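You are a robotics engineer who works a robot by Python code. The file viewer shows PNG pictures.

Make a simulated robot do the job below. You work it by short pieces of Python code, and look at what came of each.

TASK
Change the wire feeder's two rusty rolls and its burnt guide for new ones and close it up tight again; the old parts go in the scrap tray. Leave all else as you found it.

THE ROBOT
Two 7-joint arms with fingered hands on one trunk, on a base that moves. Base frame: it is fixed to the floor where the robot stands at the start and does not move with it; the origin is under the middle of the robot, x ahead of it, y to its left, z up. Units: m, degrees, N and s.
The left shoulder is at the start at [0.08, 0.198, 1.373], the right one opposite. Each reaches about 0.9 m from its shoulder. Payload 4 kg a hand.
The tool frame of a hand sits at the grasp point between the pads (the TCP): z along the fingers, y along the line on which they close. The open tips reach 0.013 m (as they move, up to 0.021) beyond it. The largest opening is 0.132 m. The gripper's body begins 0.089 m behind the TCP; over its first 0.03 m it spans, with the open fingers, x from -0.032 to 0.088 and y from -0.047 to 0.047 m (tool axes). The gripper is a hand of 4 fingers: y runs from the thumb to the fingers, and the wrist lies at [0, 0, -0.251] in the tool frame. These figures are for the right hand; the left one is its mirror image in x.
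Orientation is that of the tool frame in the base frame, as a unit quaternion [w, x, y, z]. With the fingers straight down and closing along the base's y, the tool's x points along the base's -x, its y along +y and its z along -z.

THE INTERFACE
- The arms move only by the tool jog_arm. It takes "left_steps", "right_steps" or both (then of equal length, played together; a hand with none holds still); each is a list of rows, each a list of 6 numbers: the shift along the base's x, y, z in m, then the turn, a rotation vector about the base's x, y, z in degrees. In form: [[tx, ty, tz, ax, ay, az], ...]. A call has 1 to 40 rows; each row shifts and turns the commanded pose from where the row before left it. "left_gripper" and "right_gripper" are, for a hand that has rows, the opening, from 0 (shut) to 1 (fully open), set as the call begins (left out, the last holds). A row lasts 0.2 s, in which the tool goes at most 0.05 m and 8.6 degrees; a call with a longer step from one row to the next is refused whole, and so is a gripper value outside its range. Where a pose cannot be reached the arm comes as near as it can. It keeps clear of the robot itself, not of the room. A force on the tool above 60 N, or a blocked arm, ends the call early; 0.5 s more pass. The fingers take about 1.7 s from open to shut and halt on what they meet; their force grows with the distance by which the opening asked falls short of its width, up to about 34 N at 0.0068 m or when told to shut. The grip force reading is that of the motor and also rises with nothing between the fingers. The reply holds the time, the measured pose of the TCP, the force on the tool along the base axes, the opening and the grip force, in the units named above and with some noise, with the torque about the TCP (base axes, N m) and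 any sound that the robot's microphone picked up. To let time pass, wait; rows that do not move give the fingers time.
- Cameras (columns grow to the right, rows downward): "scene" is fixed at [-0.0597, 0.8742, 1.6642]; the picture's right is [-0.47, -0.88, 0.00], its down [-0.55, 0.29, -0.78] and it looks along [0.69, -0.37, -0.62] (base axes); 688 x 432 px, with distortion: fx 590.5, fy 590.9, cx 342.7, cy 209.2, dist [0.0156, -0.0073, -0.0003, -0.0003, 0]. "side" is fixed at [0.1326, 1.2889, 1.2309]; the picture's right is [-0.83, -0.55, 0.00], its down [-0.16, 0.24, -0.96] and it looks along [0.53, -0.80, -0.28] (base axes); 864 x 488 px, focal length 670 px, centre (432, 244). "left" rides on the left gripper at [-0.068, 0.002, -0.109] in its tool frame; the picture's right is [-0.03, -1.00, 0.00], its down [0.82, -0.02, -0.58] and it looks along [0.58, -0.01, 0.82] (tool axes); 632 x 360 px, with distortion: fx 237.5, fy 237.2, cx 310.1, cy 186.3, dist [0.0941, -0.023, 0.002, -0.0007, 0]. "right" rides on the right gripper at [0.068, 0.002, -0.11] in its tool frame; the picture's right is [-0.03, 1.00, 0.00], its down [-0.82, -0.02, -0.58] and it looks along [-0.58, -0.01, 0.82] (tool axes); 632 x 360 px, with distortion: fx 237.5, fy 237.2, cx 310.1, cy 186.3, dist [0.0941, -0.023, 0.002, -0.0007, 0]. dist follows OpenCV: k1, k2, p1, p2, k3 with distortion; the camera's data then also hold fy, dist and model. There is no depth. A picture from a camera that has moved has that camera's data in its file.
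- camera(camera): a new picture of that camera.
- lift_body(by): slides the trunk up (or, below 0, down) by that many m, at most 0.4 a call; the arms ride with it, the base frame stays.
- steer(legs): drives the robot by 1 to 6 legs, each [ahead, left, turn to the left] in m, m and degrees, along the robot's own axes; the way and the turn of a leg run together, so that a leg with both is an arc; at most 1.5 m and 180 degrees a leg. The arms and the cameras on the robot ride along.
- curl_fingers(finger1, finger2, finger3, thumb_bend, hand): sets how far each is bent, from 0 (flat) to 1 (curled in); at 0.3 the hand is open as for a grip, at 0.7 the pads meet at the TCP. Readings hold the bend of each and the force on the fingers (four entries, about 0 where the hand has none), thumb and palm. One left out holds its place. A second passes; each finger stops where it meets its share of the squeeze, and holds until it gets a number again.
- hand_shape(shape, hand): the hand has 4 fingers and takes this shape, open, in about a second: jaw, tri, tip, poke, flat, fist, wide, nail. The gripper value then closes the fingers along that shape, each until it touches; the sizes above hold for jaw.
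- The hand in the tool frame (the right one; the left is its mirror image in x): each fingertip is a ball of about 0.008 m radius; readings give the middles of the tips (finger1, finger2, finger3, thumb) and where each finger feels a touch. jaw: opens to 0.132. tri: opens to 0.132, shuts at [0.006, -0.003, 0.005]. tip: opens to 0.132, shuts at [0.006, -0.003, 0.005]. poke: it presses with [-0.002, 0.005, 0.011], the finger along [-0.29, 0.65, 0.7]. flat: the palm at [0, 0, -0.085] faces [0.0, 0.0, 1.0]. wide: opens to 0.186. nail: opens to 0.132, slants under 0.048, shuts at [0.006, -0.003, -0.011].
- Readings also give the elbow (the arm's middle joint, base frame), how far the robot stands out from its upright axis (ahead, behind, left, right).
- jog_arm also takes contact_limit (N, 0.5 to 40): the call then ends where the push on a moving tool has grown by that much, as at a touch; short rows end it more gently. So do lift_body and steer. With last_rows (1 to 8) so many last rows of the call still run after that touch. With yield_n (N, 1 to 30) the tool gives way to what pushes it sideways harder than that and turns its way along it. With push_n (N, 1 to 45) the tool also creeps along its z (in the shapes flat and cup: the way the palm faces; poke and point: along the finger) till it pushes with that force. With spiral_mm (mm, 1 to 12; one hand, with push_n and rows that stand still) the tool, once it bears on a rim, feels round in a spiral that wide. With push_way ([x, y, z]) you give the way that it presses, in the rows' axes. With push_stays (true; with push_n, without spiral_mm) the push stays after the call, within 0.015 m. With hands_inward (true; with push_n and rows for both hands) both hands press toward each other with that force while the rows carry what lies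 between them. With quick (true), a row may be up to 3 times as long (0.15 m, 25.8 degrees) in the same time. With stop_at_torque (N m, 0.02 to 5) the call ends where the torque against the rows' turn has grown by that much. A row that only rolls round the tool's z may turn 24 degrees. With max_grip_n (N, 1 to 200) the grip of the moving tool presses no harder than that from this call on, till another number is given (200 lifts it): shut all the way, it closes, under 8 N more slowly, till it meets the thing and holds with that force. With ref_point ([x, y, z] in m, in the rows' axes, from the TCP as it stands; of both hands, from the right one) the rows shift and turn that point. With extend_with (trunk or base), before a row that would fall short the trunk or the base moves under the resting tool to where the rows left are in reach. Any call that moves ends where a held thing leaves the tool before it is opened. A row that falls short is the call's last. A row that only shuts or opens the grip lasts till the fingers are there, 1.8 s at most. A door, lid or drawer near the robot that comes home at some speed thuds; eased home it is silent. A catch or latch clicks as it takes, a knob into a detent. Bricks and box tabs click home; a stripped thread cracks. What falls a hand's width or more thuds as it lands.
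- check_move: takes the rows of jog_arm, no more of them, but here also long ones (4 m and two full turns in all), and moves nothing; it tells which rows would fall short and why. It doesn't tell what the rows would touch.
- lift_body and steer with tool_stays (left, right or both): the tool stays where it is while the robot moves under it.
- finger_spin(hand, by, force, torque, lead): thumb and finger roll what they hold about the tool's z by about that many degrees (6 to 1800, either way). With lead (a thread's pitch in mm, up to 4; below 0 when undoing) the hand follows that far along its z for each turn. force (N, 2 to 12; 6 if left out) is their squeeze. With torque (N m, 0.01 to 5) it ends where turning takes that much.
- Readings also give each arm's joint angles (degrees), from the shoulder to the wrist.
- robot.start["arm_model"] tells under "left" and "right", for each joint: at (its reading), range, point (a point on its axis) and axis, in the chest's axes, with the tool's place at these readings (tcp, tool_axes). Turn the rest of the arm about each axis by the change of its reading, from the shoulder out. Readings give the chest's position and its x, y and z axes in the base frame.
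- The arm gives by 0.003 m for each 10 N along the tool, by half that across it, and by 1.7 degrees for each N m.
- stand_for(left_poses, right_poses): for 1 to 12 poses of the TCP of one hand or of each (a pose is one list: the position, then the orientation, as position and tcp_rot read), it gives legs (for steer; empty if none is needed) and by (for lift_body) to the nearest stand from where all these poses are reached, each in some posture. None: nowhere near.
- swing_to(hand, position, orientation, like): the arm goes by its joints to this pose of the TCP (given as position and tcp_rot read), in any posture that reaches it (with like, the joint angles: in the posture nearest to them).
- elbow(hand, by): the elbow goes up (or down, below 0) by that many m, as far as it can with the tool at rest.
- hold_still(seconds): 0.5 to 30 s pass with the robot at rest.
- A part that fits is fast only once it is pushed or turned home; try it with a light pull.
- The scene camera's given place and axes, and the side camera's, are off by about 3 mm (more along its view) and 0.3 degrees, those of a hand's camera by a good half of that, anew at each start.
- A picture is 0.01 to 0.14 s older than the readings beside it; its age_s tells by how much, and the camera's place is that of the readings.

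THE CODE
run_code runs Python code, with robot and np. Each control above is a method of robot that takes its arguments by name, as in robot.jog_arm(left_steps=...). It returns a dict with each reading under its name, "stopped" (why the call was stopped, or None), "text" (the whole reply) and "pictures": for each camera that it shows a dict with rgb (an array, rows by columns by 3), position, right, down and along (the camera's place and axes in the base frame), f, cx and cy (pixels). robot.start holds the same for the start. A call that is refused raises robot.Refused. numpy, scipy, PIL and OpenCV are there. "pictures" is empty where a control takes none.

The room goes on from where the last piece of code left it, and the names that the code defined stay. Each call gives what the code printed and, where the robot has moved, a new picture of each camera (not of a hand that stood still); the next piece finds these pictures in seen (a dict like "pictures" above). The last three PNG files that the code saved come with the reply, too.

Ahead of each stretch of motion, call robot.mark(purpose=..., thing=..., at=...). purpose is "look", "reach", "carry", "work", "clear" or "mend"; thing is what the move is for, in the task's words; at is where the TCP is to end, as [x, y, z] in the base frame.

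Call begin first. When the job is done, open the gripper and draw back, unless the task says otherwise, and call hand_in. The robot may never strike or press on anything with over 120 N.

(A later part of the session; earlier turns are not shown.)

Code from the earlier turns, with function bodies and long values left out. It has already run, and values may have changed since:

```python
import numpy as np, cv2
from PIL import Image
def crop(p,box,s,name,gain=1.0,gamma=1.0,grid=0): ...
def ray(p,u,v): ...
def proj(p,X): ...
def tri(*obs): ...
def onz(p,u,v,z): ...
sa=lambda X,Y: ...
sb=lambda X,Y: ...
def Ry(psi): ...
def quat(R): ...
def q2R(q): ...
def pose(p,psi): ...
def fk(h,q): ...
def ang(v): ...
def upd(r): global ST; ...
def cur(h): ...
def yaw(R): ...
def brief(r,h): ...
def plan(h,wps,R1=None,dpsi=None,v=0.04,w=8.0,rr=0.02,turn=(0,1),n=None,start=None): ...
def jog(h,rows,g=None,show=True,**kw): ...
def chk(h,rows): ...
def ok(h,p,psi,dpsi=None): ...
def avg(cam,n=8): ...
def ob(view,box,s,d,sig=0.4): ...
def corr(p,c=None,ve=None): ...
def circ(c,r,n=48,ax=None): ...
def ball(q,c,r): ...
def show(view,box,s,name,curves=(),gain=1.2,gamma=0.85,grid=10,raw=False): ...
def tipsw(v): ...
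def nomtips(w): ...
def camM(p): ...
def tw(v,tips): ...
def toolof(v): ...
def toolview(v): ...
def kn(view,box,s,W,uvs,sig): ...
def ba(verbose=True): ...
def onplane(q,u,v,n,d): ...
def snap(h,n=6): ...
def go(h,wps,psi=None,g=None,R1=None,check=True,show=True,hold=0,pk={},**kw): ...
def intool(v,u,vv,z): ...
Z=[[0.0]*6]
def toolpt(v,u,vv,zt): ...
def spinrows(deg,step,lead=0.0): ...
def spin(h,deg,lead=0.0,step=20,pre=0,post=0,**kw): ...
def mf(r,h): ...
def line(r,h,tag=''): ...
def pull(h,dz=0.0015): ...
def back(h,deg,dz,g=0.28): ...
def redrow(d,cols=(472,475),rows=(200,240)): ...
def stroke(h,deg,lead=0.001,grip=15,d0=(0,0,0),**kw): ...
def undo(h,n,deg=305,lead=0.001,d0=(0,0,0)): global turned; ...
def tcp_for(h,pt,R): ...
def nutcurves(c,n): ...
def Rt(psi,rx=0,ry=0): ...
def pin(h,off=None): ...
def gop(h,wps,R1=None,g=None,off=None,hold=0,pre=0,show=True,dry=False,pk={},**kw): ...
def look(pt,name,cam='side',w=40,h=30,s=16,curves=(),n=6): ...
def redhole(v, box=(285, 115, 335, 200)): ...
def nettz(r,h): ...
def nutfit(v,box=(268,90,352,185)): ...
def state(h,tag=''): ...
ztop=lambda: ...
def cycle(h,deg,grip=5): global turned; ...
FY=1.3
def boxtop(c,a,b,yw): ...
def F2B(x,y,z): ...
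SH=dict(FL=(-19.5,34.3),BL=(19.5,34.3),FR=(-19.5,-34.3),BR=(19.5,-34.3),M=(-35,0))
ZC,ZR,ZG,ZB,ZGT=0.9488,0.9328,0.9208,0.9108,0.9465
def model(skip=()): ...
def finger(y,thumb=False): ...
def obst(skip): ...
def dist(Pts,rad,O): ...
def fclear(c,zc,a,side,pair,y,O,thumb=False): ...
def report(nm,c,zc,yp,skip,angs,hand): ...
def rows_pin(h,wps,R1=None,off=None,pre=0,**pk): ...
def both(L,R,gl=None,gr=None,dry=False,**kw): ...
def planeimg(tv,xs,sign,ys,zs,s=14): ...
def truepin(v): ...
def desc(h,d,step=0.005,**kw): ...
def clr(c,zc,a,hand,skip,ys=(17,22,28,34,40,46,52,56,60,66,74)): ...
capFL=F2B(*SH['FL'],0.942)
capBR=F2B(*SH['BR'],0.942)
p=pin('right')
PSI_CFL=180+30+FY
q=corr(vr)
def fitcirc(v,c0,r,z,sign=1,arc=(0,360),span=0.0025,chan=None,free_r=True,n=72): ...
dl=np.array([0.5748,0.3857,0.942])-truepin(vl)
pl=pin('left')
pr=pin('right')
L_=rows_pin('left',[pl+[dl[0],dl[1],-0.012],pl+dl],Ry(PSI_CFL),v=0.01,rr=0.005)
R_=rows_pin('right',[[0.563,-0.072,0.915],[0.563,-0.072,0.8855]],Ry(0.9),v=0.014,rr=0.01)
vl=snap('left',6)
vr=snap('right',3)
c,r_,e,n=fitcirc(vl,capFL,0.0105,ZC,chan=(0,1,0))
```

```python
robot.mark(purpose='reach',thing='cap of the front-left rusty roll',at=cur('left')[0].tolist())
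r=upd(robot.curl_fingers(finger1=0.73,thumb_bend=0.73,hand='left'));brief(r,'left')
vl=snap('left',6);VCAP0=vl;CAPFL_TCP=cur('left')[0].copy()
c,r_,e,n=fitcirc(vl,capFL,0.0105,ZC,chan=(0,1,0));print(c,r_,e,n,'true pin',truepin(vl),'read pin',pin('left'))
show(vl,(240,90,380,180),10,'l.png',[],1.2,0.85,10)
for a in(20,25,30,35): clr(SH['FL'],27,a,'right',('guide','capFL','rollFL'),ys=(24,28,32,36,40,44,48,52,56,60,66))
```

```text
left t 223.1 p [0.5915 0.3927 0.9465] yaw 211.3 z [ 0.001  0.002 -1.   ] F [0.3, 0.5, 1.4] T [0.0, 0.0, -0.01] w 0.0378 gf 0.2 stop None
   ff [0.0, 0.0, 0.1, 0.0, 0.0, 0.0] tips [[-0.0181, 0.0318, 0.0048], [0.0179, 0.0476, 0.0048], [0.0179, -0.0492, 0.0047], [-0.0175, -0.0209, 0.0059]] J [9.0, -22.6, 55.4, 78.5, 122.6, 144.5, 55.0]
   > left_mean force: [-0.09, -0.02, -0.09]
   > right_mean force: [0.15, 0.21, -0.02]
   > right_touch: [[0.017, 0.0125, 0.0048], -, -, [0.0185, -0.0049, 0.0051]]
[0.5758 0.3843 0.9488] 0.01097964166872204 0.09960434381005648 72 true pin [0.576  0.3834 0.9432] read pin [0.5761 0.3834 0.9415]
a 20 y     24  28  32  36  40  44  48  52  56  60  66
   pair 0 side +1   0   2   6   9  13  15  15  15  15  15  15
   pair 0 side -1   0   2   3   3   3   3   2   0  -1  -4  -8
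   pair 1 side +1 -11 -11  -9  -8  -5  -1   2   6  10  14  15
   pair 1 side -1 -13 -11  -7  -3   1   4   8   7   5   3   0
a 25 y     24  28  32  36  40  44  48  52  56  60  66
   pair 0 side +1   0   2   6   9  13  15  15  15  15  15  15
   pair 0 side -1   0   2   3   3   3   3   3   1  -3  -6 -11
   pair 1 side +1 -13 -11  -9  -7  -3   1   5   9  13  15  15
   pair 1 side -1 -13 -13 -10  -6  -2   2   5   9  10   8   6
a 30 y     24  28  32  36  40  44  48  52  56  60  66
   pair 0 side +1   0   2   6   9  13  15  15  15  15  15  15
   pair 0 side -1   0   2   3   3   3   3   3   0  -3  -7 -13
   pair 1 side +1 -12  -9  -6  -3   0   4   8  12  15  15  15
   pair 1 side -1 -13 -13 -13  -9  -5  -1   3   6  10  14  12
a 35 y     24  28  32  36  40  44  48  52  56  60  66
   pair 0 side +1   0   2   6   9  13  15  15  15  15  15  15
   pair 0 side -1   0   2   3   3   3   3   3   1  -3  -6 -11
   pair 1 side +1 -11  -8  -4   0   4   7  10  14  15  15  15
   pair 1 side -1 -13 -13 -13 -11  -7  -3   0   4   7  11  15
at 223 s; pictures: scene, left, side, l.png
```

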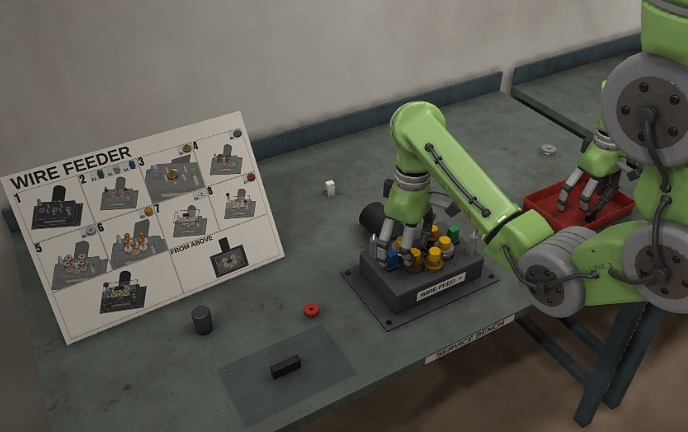

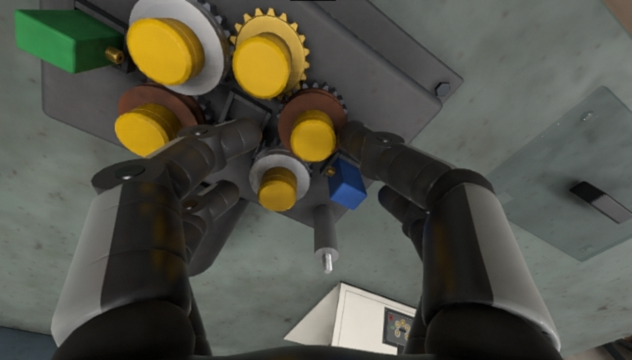

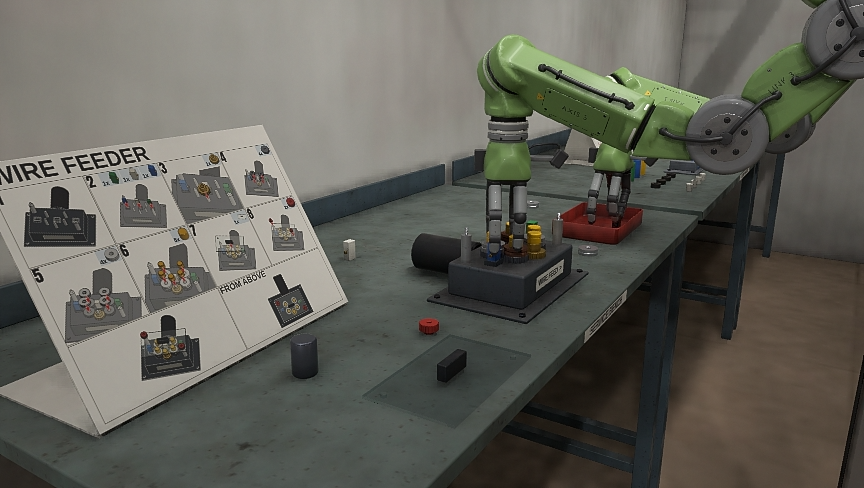

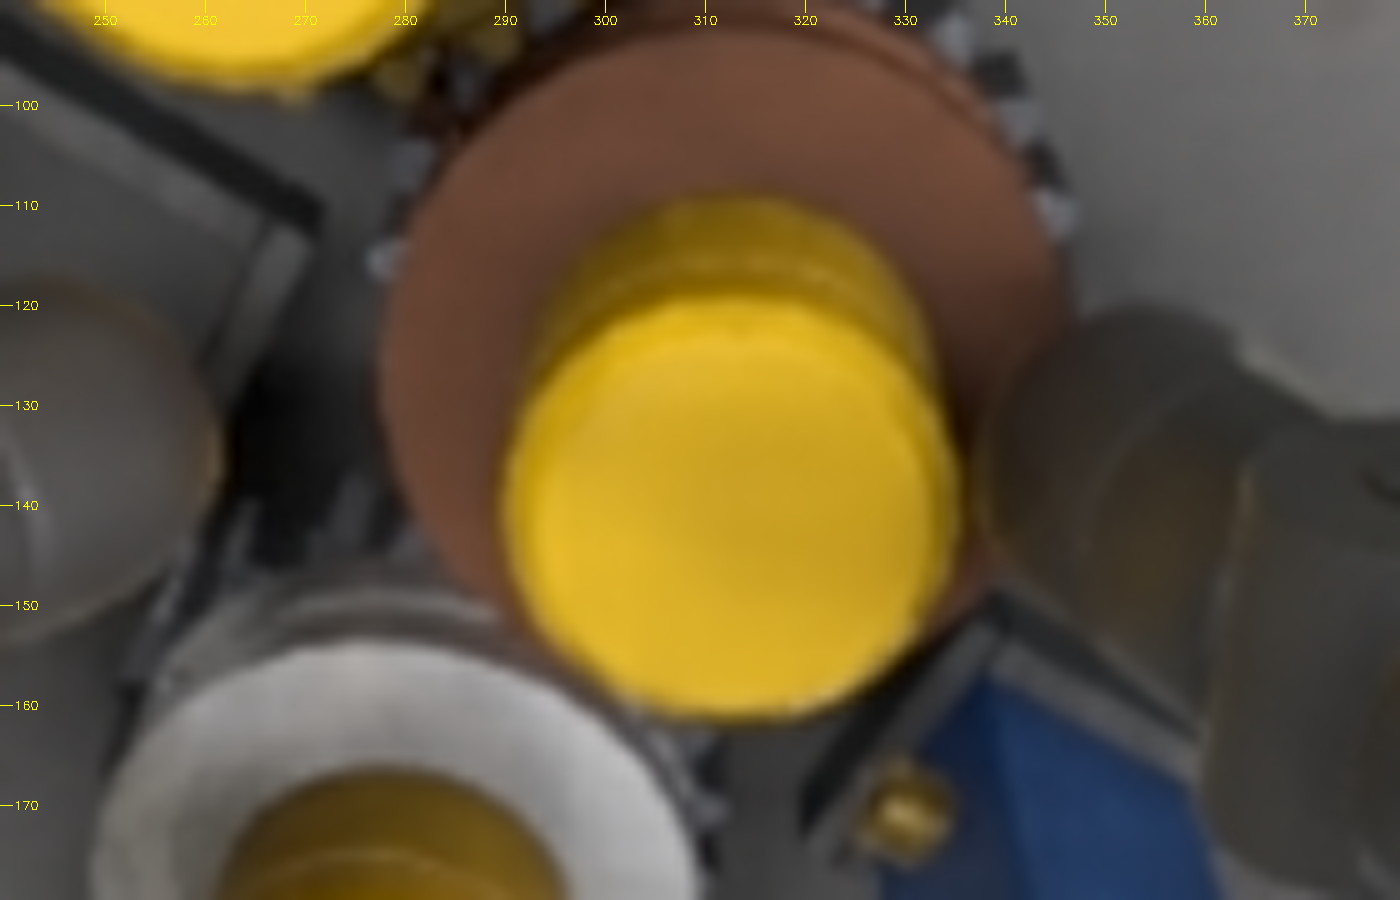

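```python
robot.mark(purpose='clear',thing='burnt guide',at=cur('right')[0].tolist())
r=upd(robot.curl_fingers(finger1=0.56,thumb_bend=0.56,finger2=0.415,finger3=0.415,hand='right'));brief(r,'right');brief(r,'left')
vl=snap('left',6);VCAP0=vl;CAPFL_TCP=cur('left')[0].copy()
show(vl,(240,90,380,180),10,'l.png',[],1.2,0.85,10)
```

```text
right t 224.4 p [ 0.583  -0.0725  0.8904] yaw 0.9 z [ 0.002 -0.004 -1.   ] F [-0.1, 0.3, 0.3] T [-0.02, 0.03, 0.06] w 0.046 gf 0.2 stop None
   ff [0.0, 0.0, 0.1, 0.0, 0.0, 0.0] tips [[0.0177, 0.031, 0.0046], [-0.0176, 0.056, 0.0046], [-0.0182, -0.0563, 0.005], [0.0176, -0.0315, 0.0048]] J [2.4, -19.7, 40.8, 84.3, 130.9, 133.0, 37.5]
   > left_mean force: [-2.46, 4.07, 0.61]
   > left_touch: [[-0.018, 0.0123, 0.0058], -, -, [-0.0192, -0.0093, 0.007]]
   > right_mean force: [-0.29, -0.1, 0.07]
left t 224.4 p [0.5913 0.3949 0.9468] yaw 211.2 z [ 0.001  0.002 -1.   ] F [-2.2, 4.5, 0.5] T [0.04, 0.03, -0.12] w 0.0193 gf 4.4 stop None
   ff [1.9, 0.0, 0.1, 0.0, 7.0, 0.0] tips [[-0.0177, 0.0186, 0.0045], [0.0179, 0.0476, 0.0048], [0.0179, -0.0492, 0.0047], [-0.019, -0.0147, 0.0068]] J [9.1, -22.6, 55.5, 78.3, 122.4, 144.5, 54.7]
   > left_mean force: [-2.46, 4.07, 0.61]
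   > left_touch: [[-0.018, 0.0123, 0.0058], -, -, [-0.0192, -0.0093, 0.007]]
   > right_mean force: [-0.29, -0.1, 0.07]
at 224 s; pictures: scene, right, left, side, l.png
```

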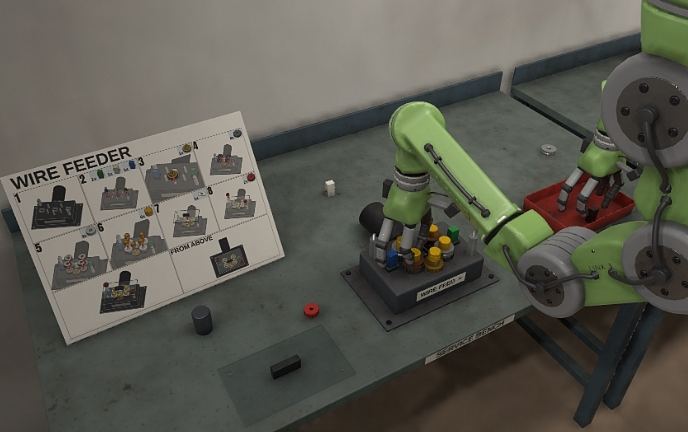

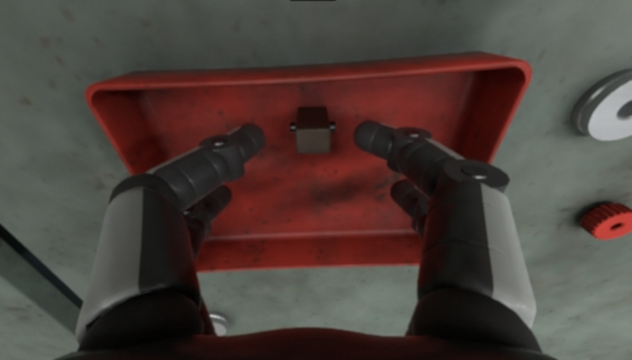

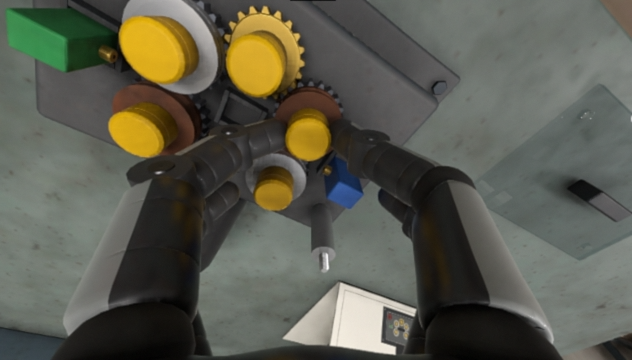

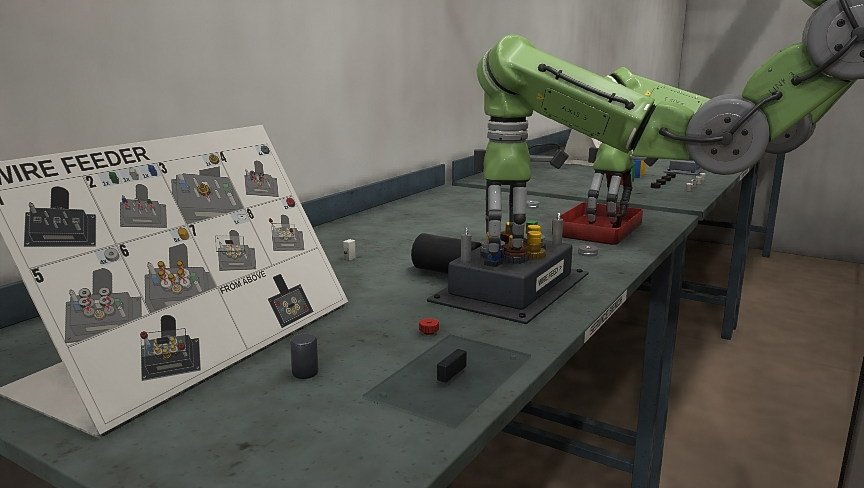

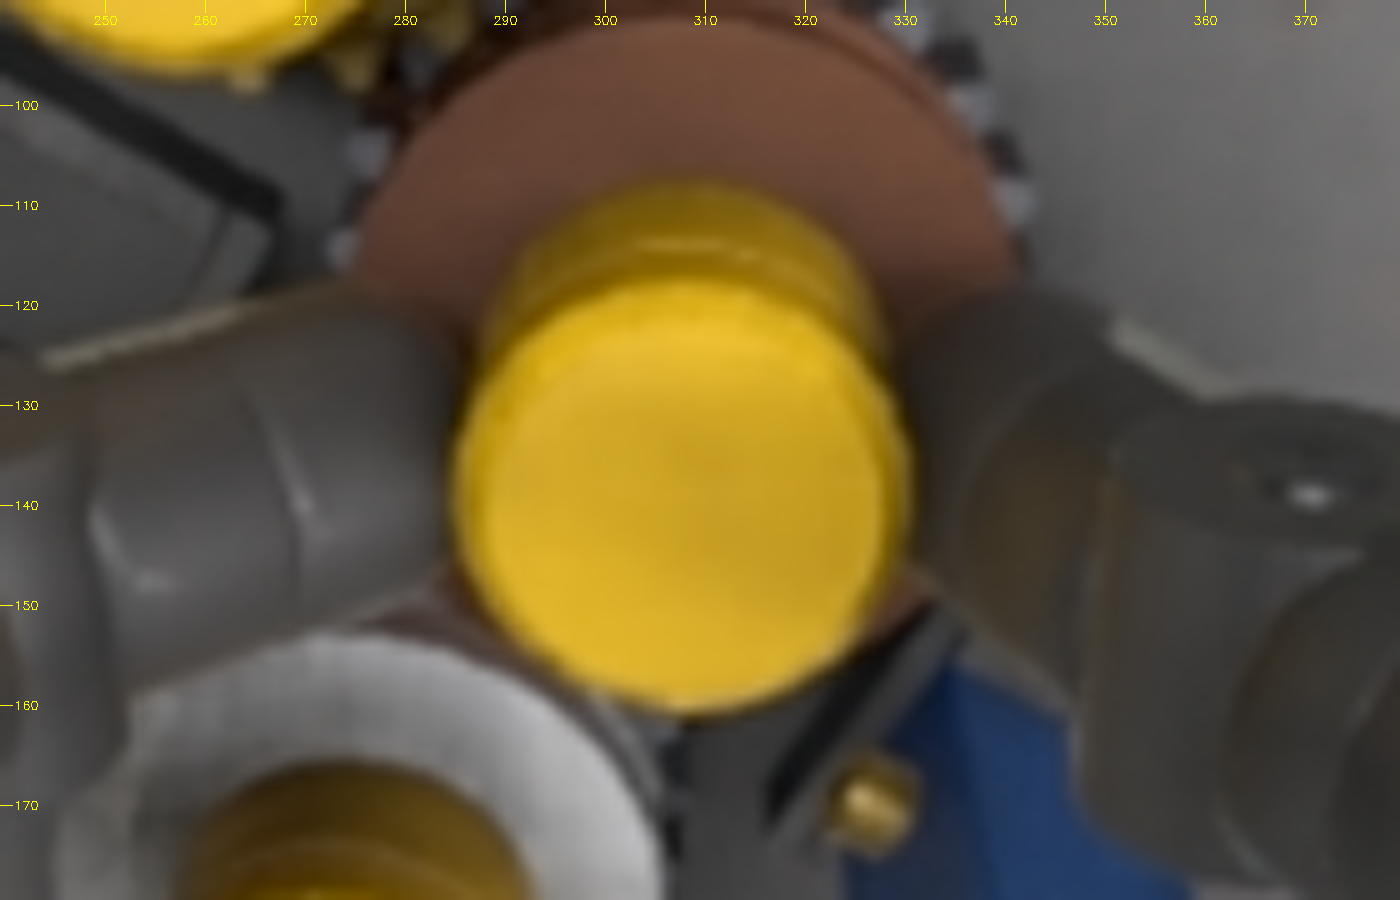

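```python
robot.mark(purpose='work',thing='cap of the front-left rusty roll',at=[0.590,0.395,0.950])
r=jog('left',[[-0.0013,0.0021,0,0,0,0],[0,0,0.0015,0,0,0],[0,0,0.0015,0,0,0]]+Z*2)
vl=snap('left',6)
show(vl,(240,90,380,180),10,'l.png',[],1.2,0.85,10)
```

```text
left t 225.4 p [0.5901 0.3957 0.9486] yaw 211.3 z [ 0.002  0.001 -1.   ] F [-0.1, 3.4, -2.9] T [0.13, -0.06, -0.04] w 0.019 gf 3.6 stop None
   ff [2.1, 0.1, 0.0, 0.0, 4.9, 0.0] tips [[-0.0179, 0.019, 0.0064], [0.0179, 0.0476, 0.0048], [0.0179, -0.0492, 0.0047], [-0.019, -0.0147, 0.0068]] J [9.3, -23.1, 56.0, 78.6, 122.2, 145.0, 54.2]
   > left_mean force: [-0.71, 2.98, -2.79]
   > left_touch: [[-0.0187, 0.0125, 0.0063], -, -, [-0.0189, -0.0095, 0.0071]]
   > right_mean force: [-0.14, 0.19, 0.51]
   > left joints allow a turn about the tool's z of: [190.0, -130.0]
at 225 s; pictures: scene, side, l.png
```

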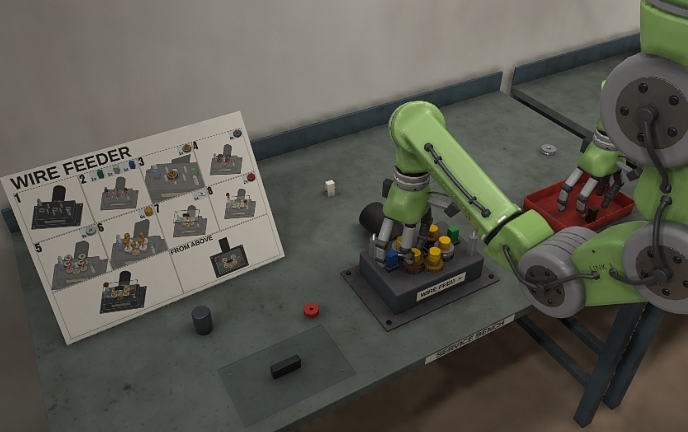

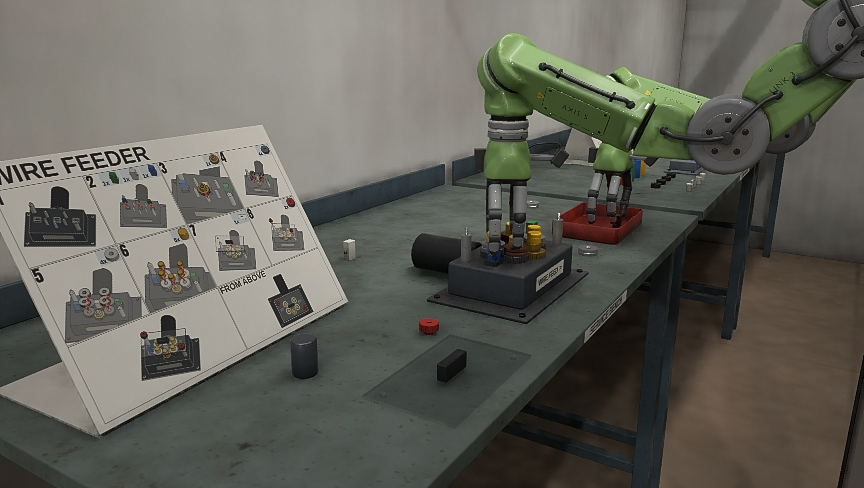

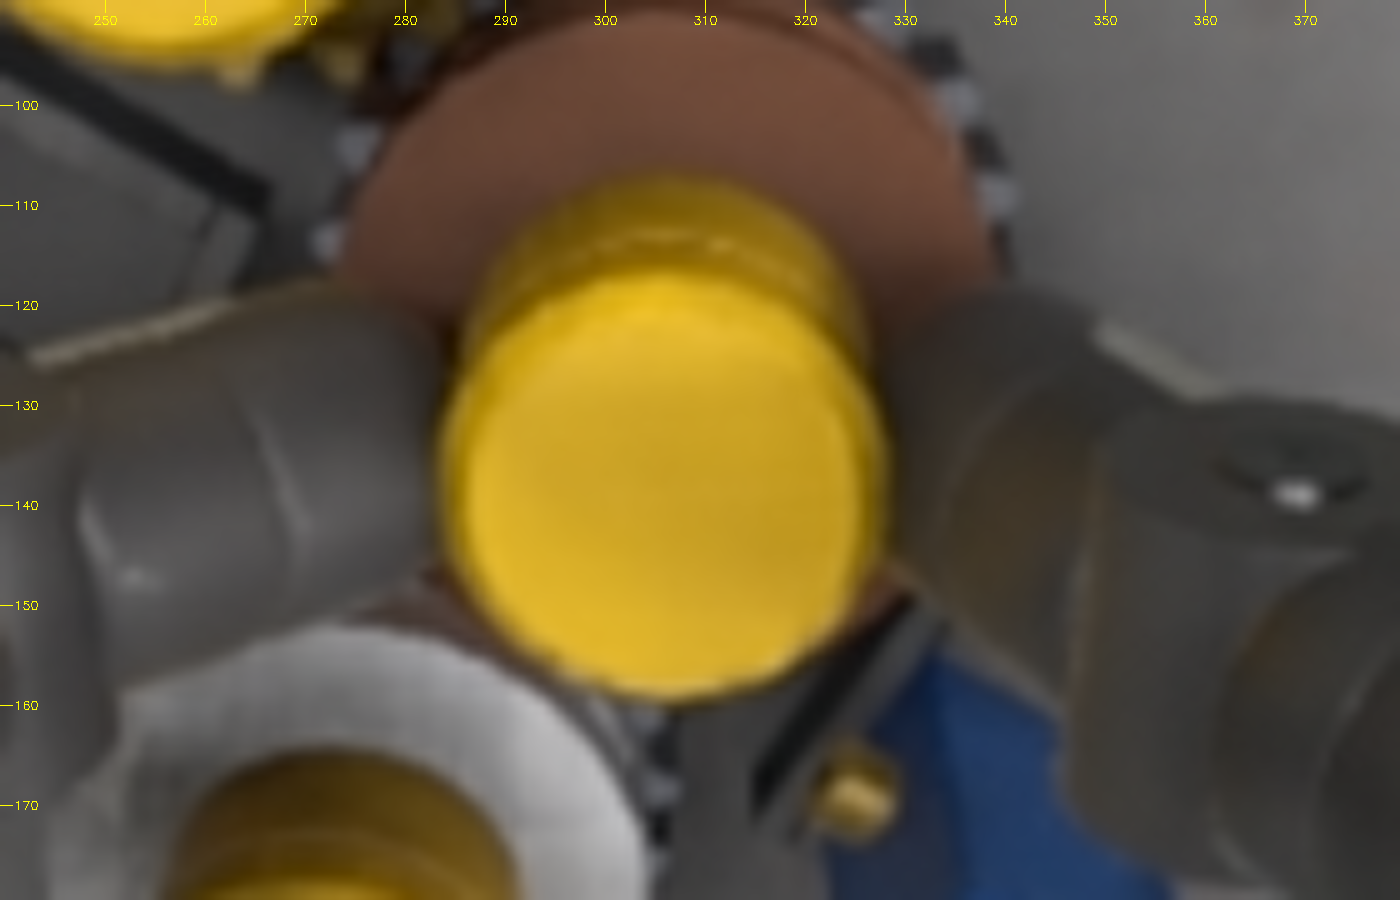

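```python
r=jog('left',[[-0.0008,0.0013,0,0,0,0]]+Z*2,max_grip_n=20)
print(r['left_bend'])
```

```text
left t 226.1 p [0.5898 0.3961 0.95  ] yaw 211.3 z [ 0.002  0.001 -1.   ] F [-0.5, 1.9, -4.1] T [0.07, -0.08, -0.05] w 0.019 gf 2.9 stop None
   ff [2.7, 0.0, 0.0, 0.0, 4.0, 0.1] tips [[-0.0179, 0.0205, 0.0053], [0.0179, 0.0476, 0.0048], [0.0179, -0.0492, 0.0047], [-0.0195, -0.014, 0.0072]] J [9.5, -23.2, 56.1, 78.7, 122.2, 145.0, 54.1]
   > left_mean force: [0.02, 1.9, -3.38]
   > left_touch: [[-0.0191, 0.014, 0.0059], -, -, [-0.0194, -0.0078, 0.0072]]
   > right_mean force: [-0.02, -0.07, -0.19]
   > left joints allow a turn about the tool's z of: [180.0, -130.0]
[0.63, 0.45, 0.45, 0.68]
at 226 s; pictures: scene, side
```

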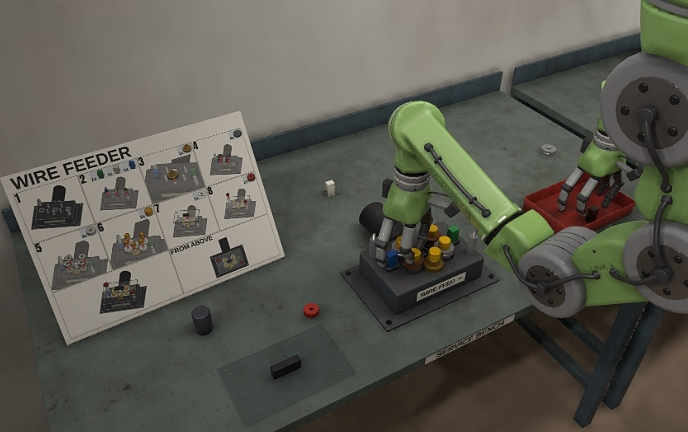

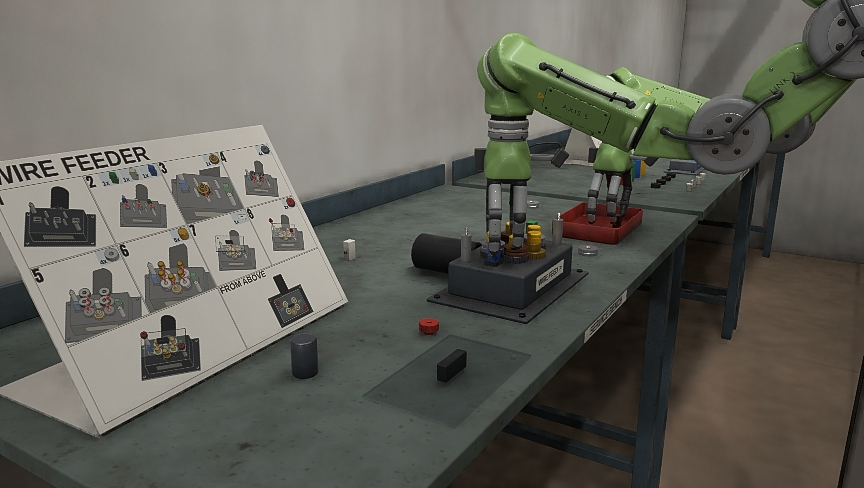

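```python
r=upd(robot.curl_fingers(finger1=0.76,thumb_bend=0.76,hand='left'));brief(r,'left');print(r['left_bend'])
vl=snap('left',6)
show(vl,(240,90,380,180),10,'l.png',[],1.2,0.85,10)
```

```text
left t 227.0 p [0.5895 0.3985 0.9498] yaw 211.3 z [-0.003 -0.005 -1.   ] F [-3.0, 4.5, -3.6] T [0.06, -0.08, -0.04] w 0.0172 gf 10.3 stop None
   ff [8.5, 0.1, 0.0, 0.0, 13.5, 0.0] tips [[-0.0172, 0.0225, 0.0059], [0.0179, 0.0476, 0.0048], [0.0179, -0.0492, 0.0047], [-0.0177, -0.0106, 0.0054]] J [9.9, -23.2, 56.2, 78.3, 122.3, 145.2, 53.4]
   > left_mean force: [-1.83, 3.44, -3.29]
   > left_touch: [[-0.0179, 0.0166, 0.0052], -, -, [-0.0174, -0.0066, 0.0054]]
   > right_mean force: [0.07, -0.06, -0.1]
[0.62, 0.45, 0.45, 0.68]
at 227 s; pictures: scene, side, l.png
```

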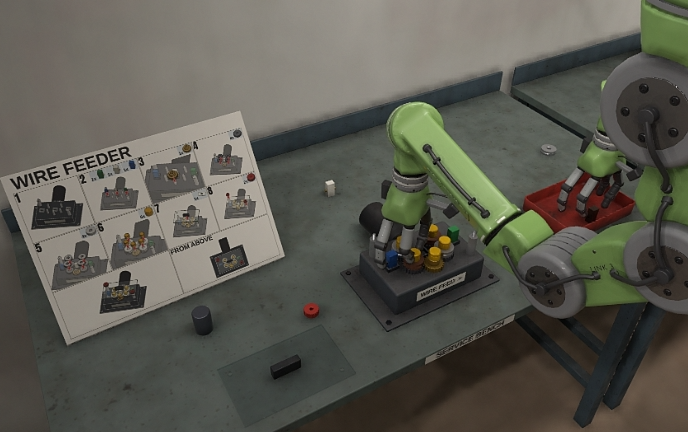

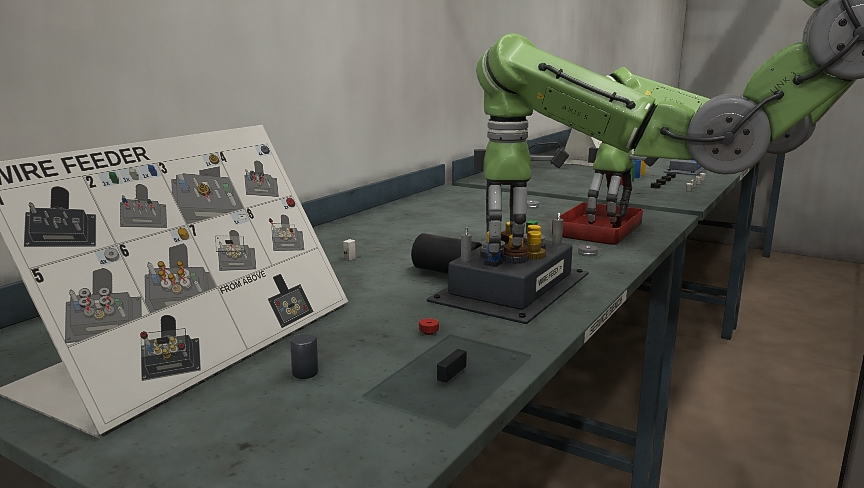

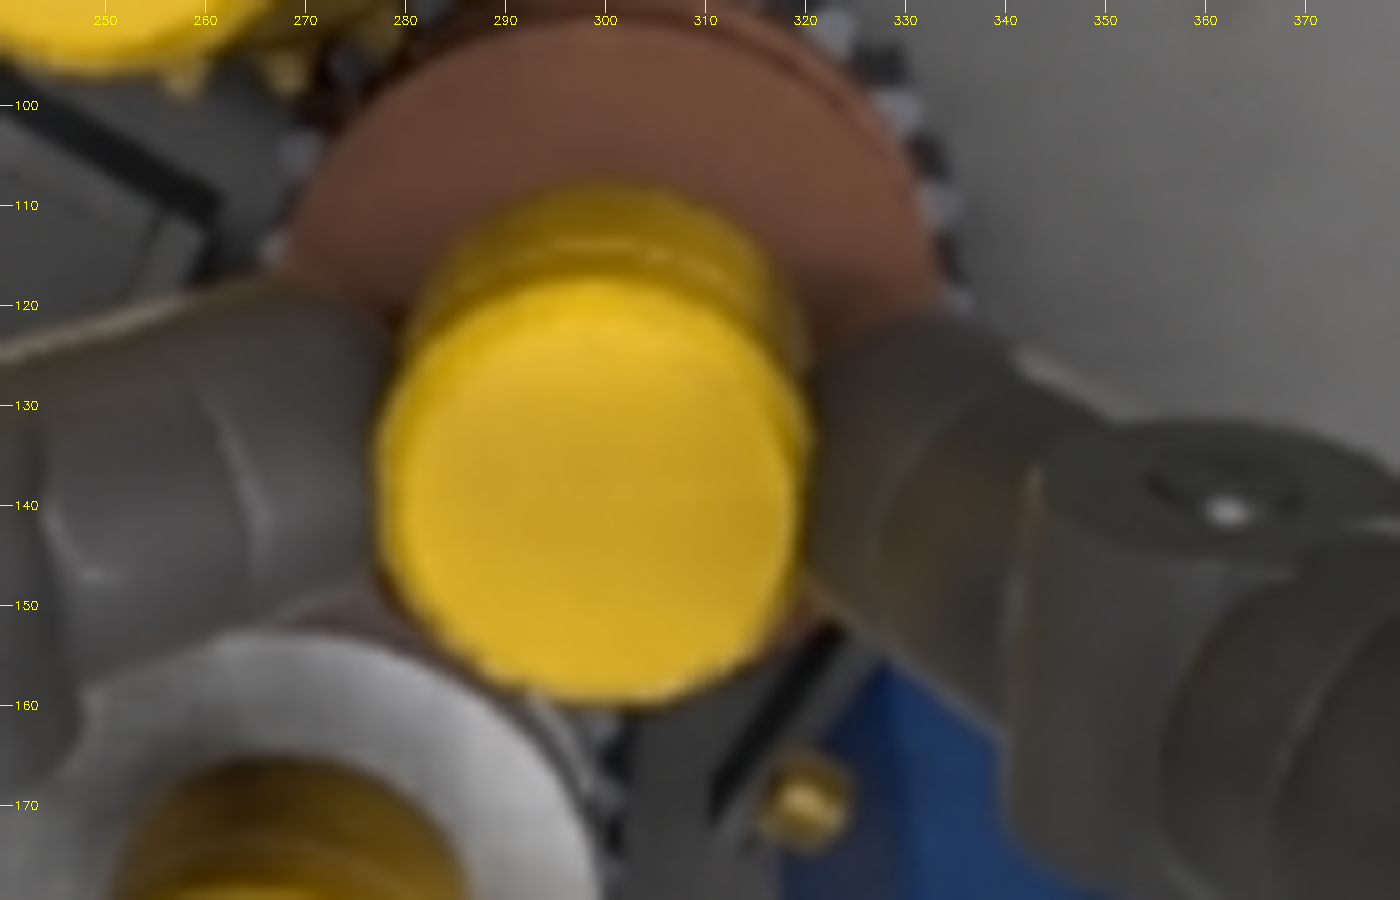

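```python
r=jog('left',[[-0.0015,0.0025,0.001,0,0,0],[0,0,0.002,0,0,0],[0,0,0.002,0,0,0]]+Z*2,contact_limit=11)
vl=snap('left',6)
show(vl,(240,90,380,180),10,'l.png',[],1.2,0.85,10)
```

```text
left t 228.3 p [0.5889 0.3974 0.9552] yaw 211.3 z [-0.002 -0.007 -1.   ] F [-1.2, 0.9, 1.6] T [0.01, 0.02, 0.0] w 0.0169 gf 12.3 stop None
   ff [11.4, 0.0, 0.0, 0.1, 12.6, 0.0] tips [[-0.0186, 0.0246, 0.0069], [0.0179, 0.0476, 0.0048], [0.0179, -0.0492, 0.0047], [-0.018, -0.0064, 0.0027]] J [10.1, -23.6, 57.8, 77.8, 121.2, 146.7, 52.1]
   > left_mean force: [-0.7, 0.94, 0.57]
   > left_touch: [[-0.019, 0.0199, 0.0067], -, -, [-0.0179, -0.0011, 0.0042]]
   > right_mean force: [0.37, -0.34, 0.01]
   > left joints allow a turn about the tool's z of: [170.0, -130.0]
   > heard: pop
at 228 s; pictures: scene, left, side, l.png
```

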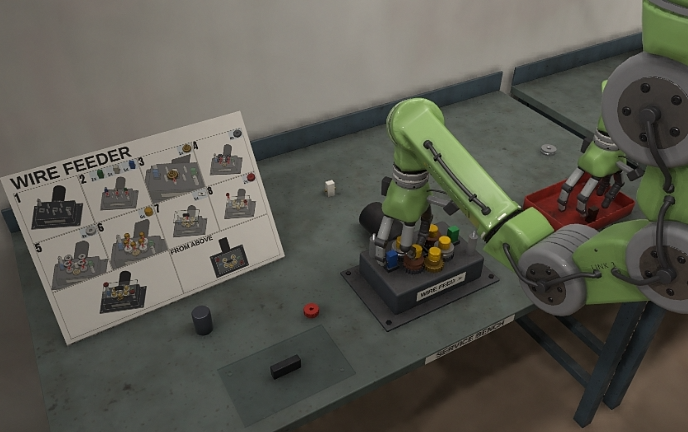

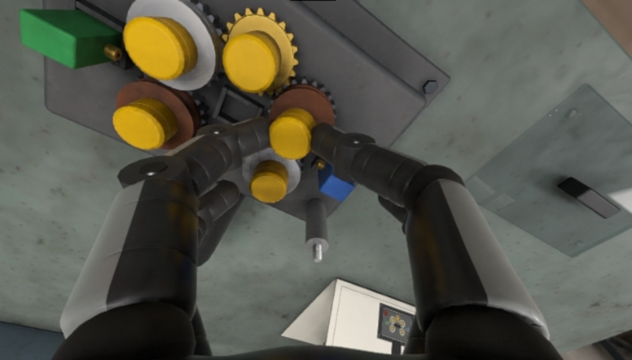

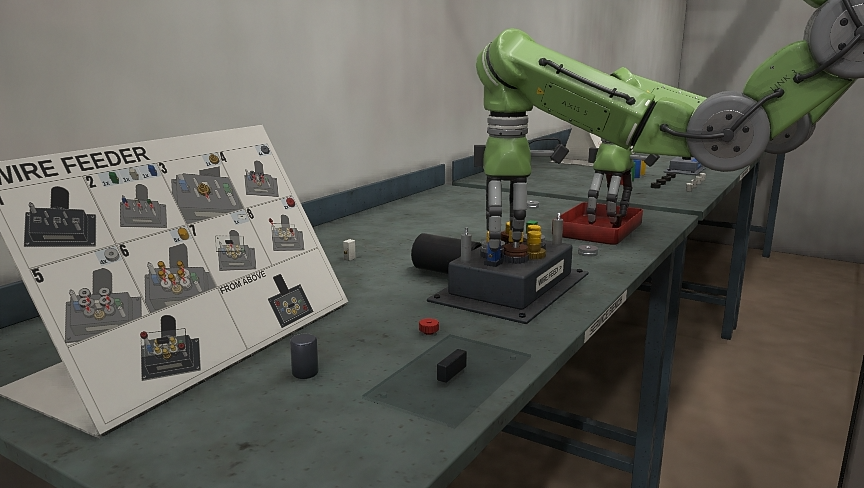

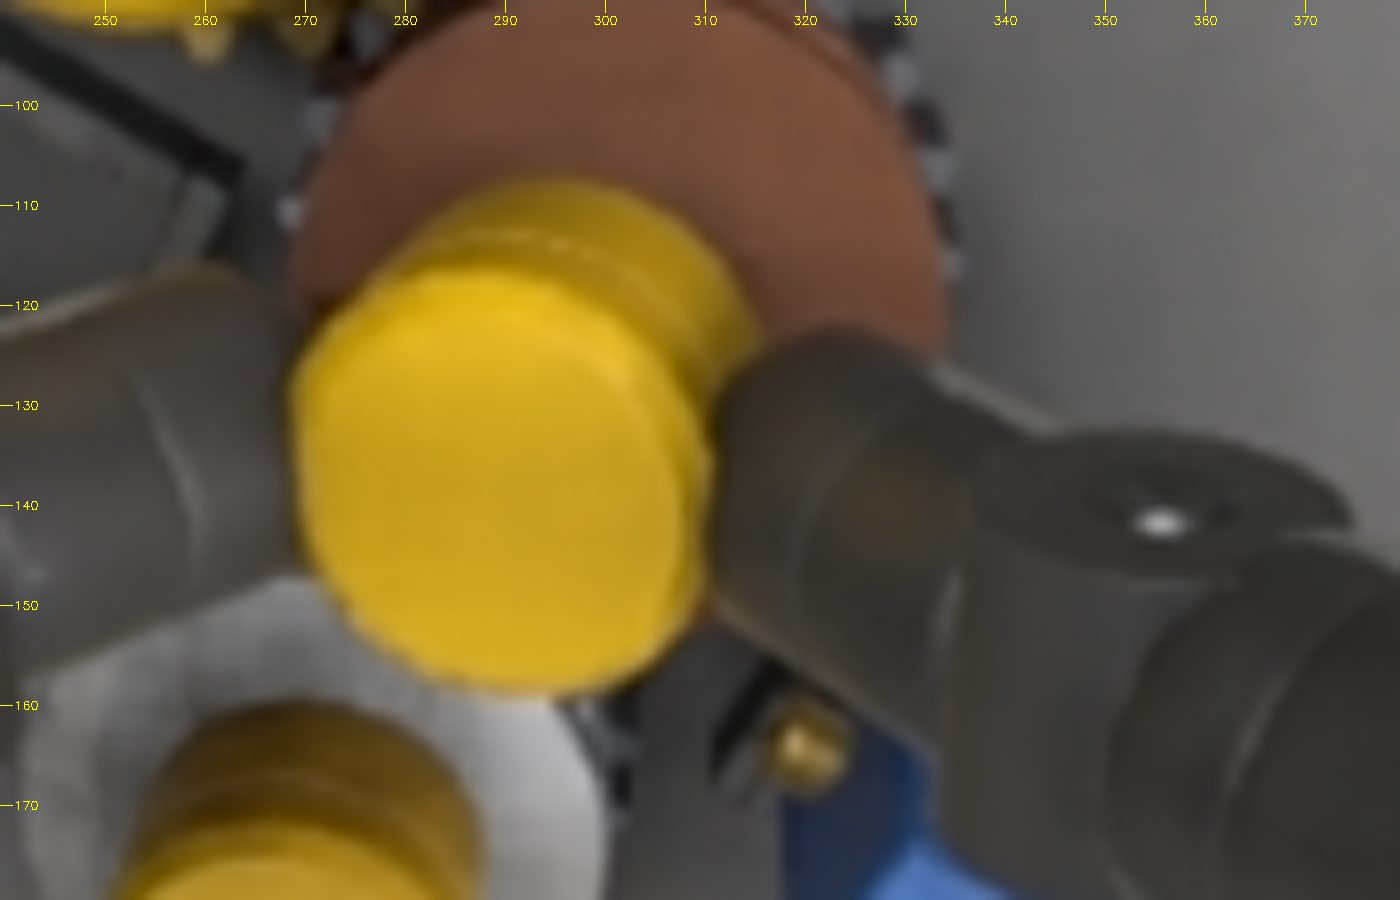

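```python
d=look(F2B(*SH['FL'],0.94),'sd.png','side',30,22,22,n=10)
s=look(F2B(*SH['FL'],0.94),'sc.png','scene',30,22,22,n=10)
```

```text
at 228 s; pictures: sd.png, sc.png
```

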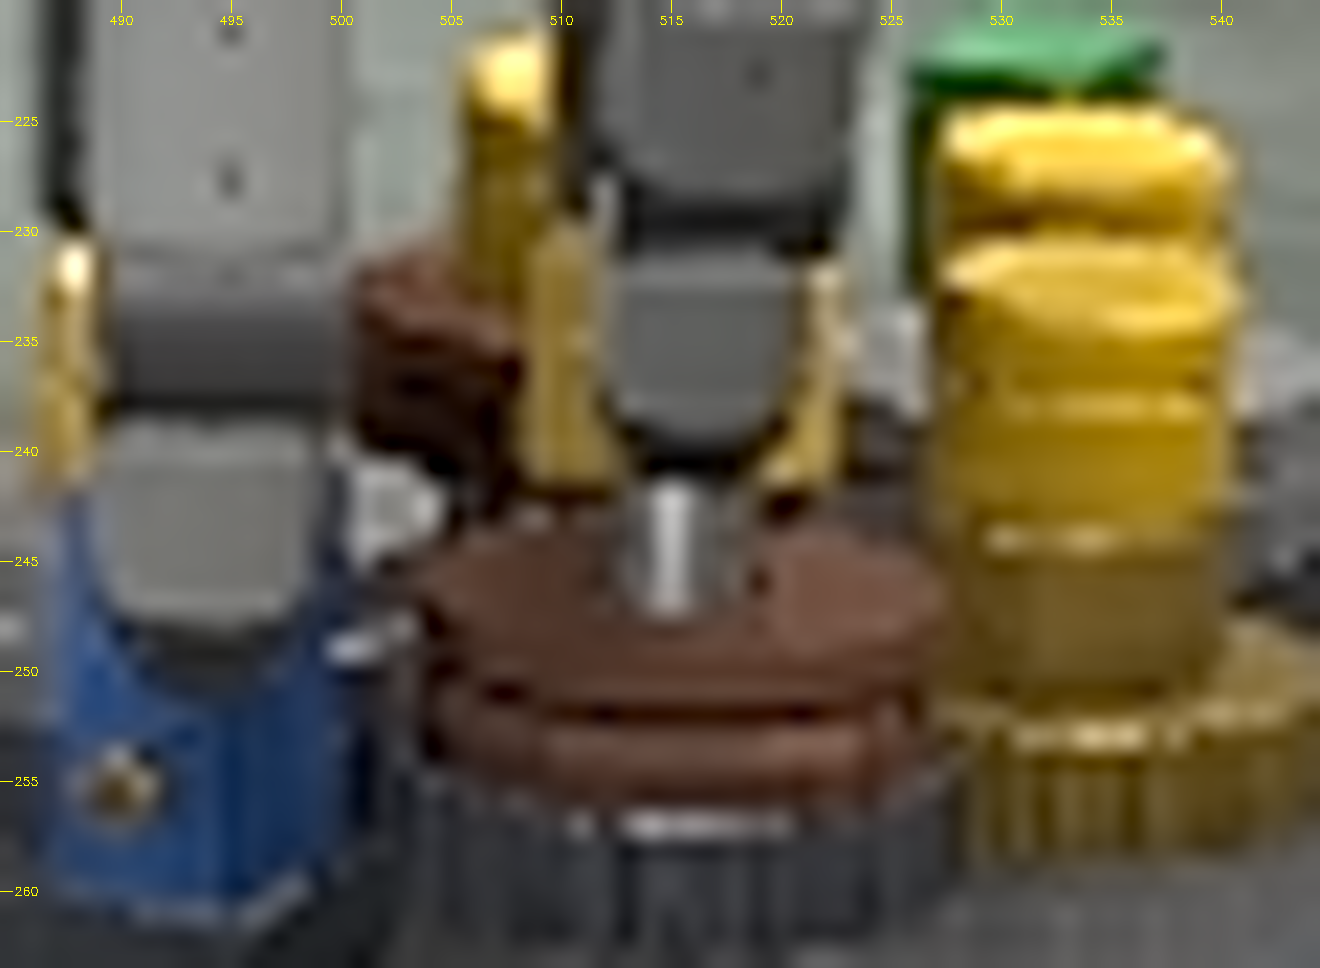

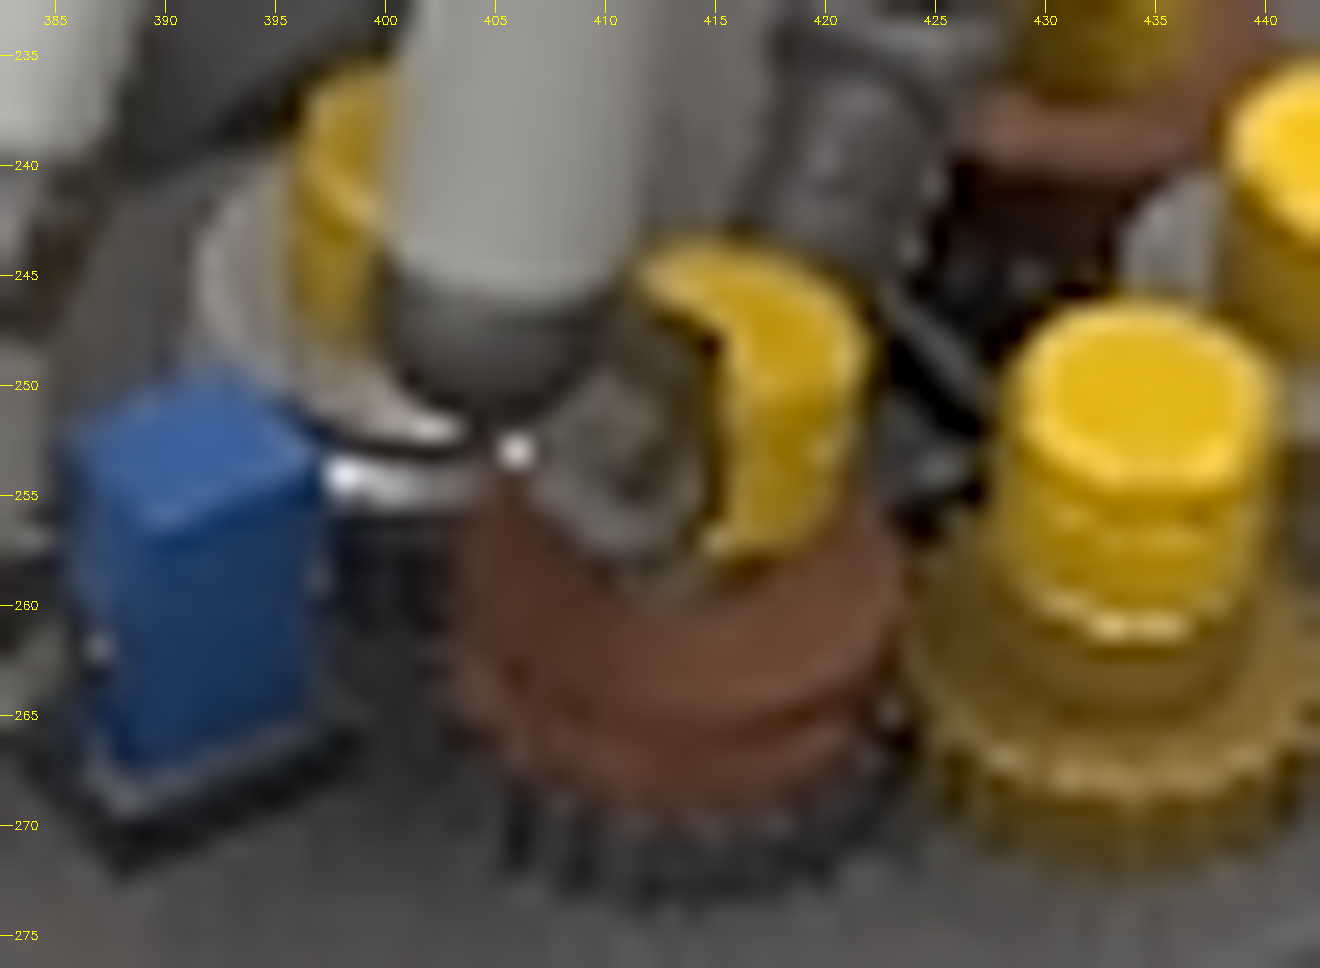

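```python
robot.mark(purpose='mend',thing='cap of the front-left rusty roll',at=[0.5915,0.3935,0.950])
r=jog('left',[[-0.0005,0.0008,-0.0035,0,0,0]],max_grip_n=8,show=False);line(r,'left')
r=upd(robot.curl_fingers(finger1=0.585,thumb_bend=0.585,hand='left'));brief(r,'left')
vl=snap('left',6)
show(vl,(240,90,380,180),10,'l.png',[],1.2,0.85,10)
d=look(F2B(*SH['FL'],0.94),'sd.png','side',30,22,22,n=10)
```

```text
t 228.7 [0.5863 0.3996 0.9542] yaw 211 F [0.3, 0.9, 4.2] mean None T [-0.03, 0.07, -0.04] ff [8.5, 0.1, 0.0, 0.0, 10.3, 0.0] J7 52.3  []
left t 230.0 p [0.5881 0.4008 0.9518] yaw 211.3 z [-0.002 -0.007 -1.   ] F [0.8, -0.5, 0.0] T [0.02, 0.03, 0.01] w 0.0385 gf 0.0 stop None
   ff [0.1, 0.1, 0.1, 0.0, 0.0, 0.0] tips [[-0.0187, 0.0293, 0.0071], [0.0179, 0.0476, 0.0048], [0.0179, -0.0492, 0.0047], [-0.0181, -0.0241, 0.0045]] J [10.4, -23.5, 56.9, 78.2, 121.9, 145.9, 52.6]
   > left_mean force: [0.01, -0.03, 0.89]
   > right_mean force: [0.16, -0.04, -0.01]
at 230 s; pictures: scene, left, side, l.png, sd.png
```

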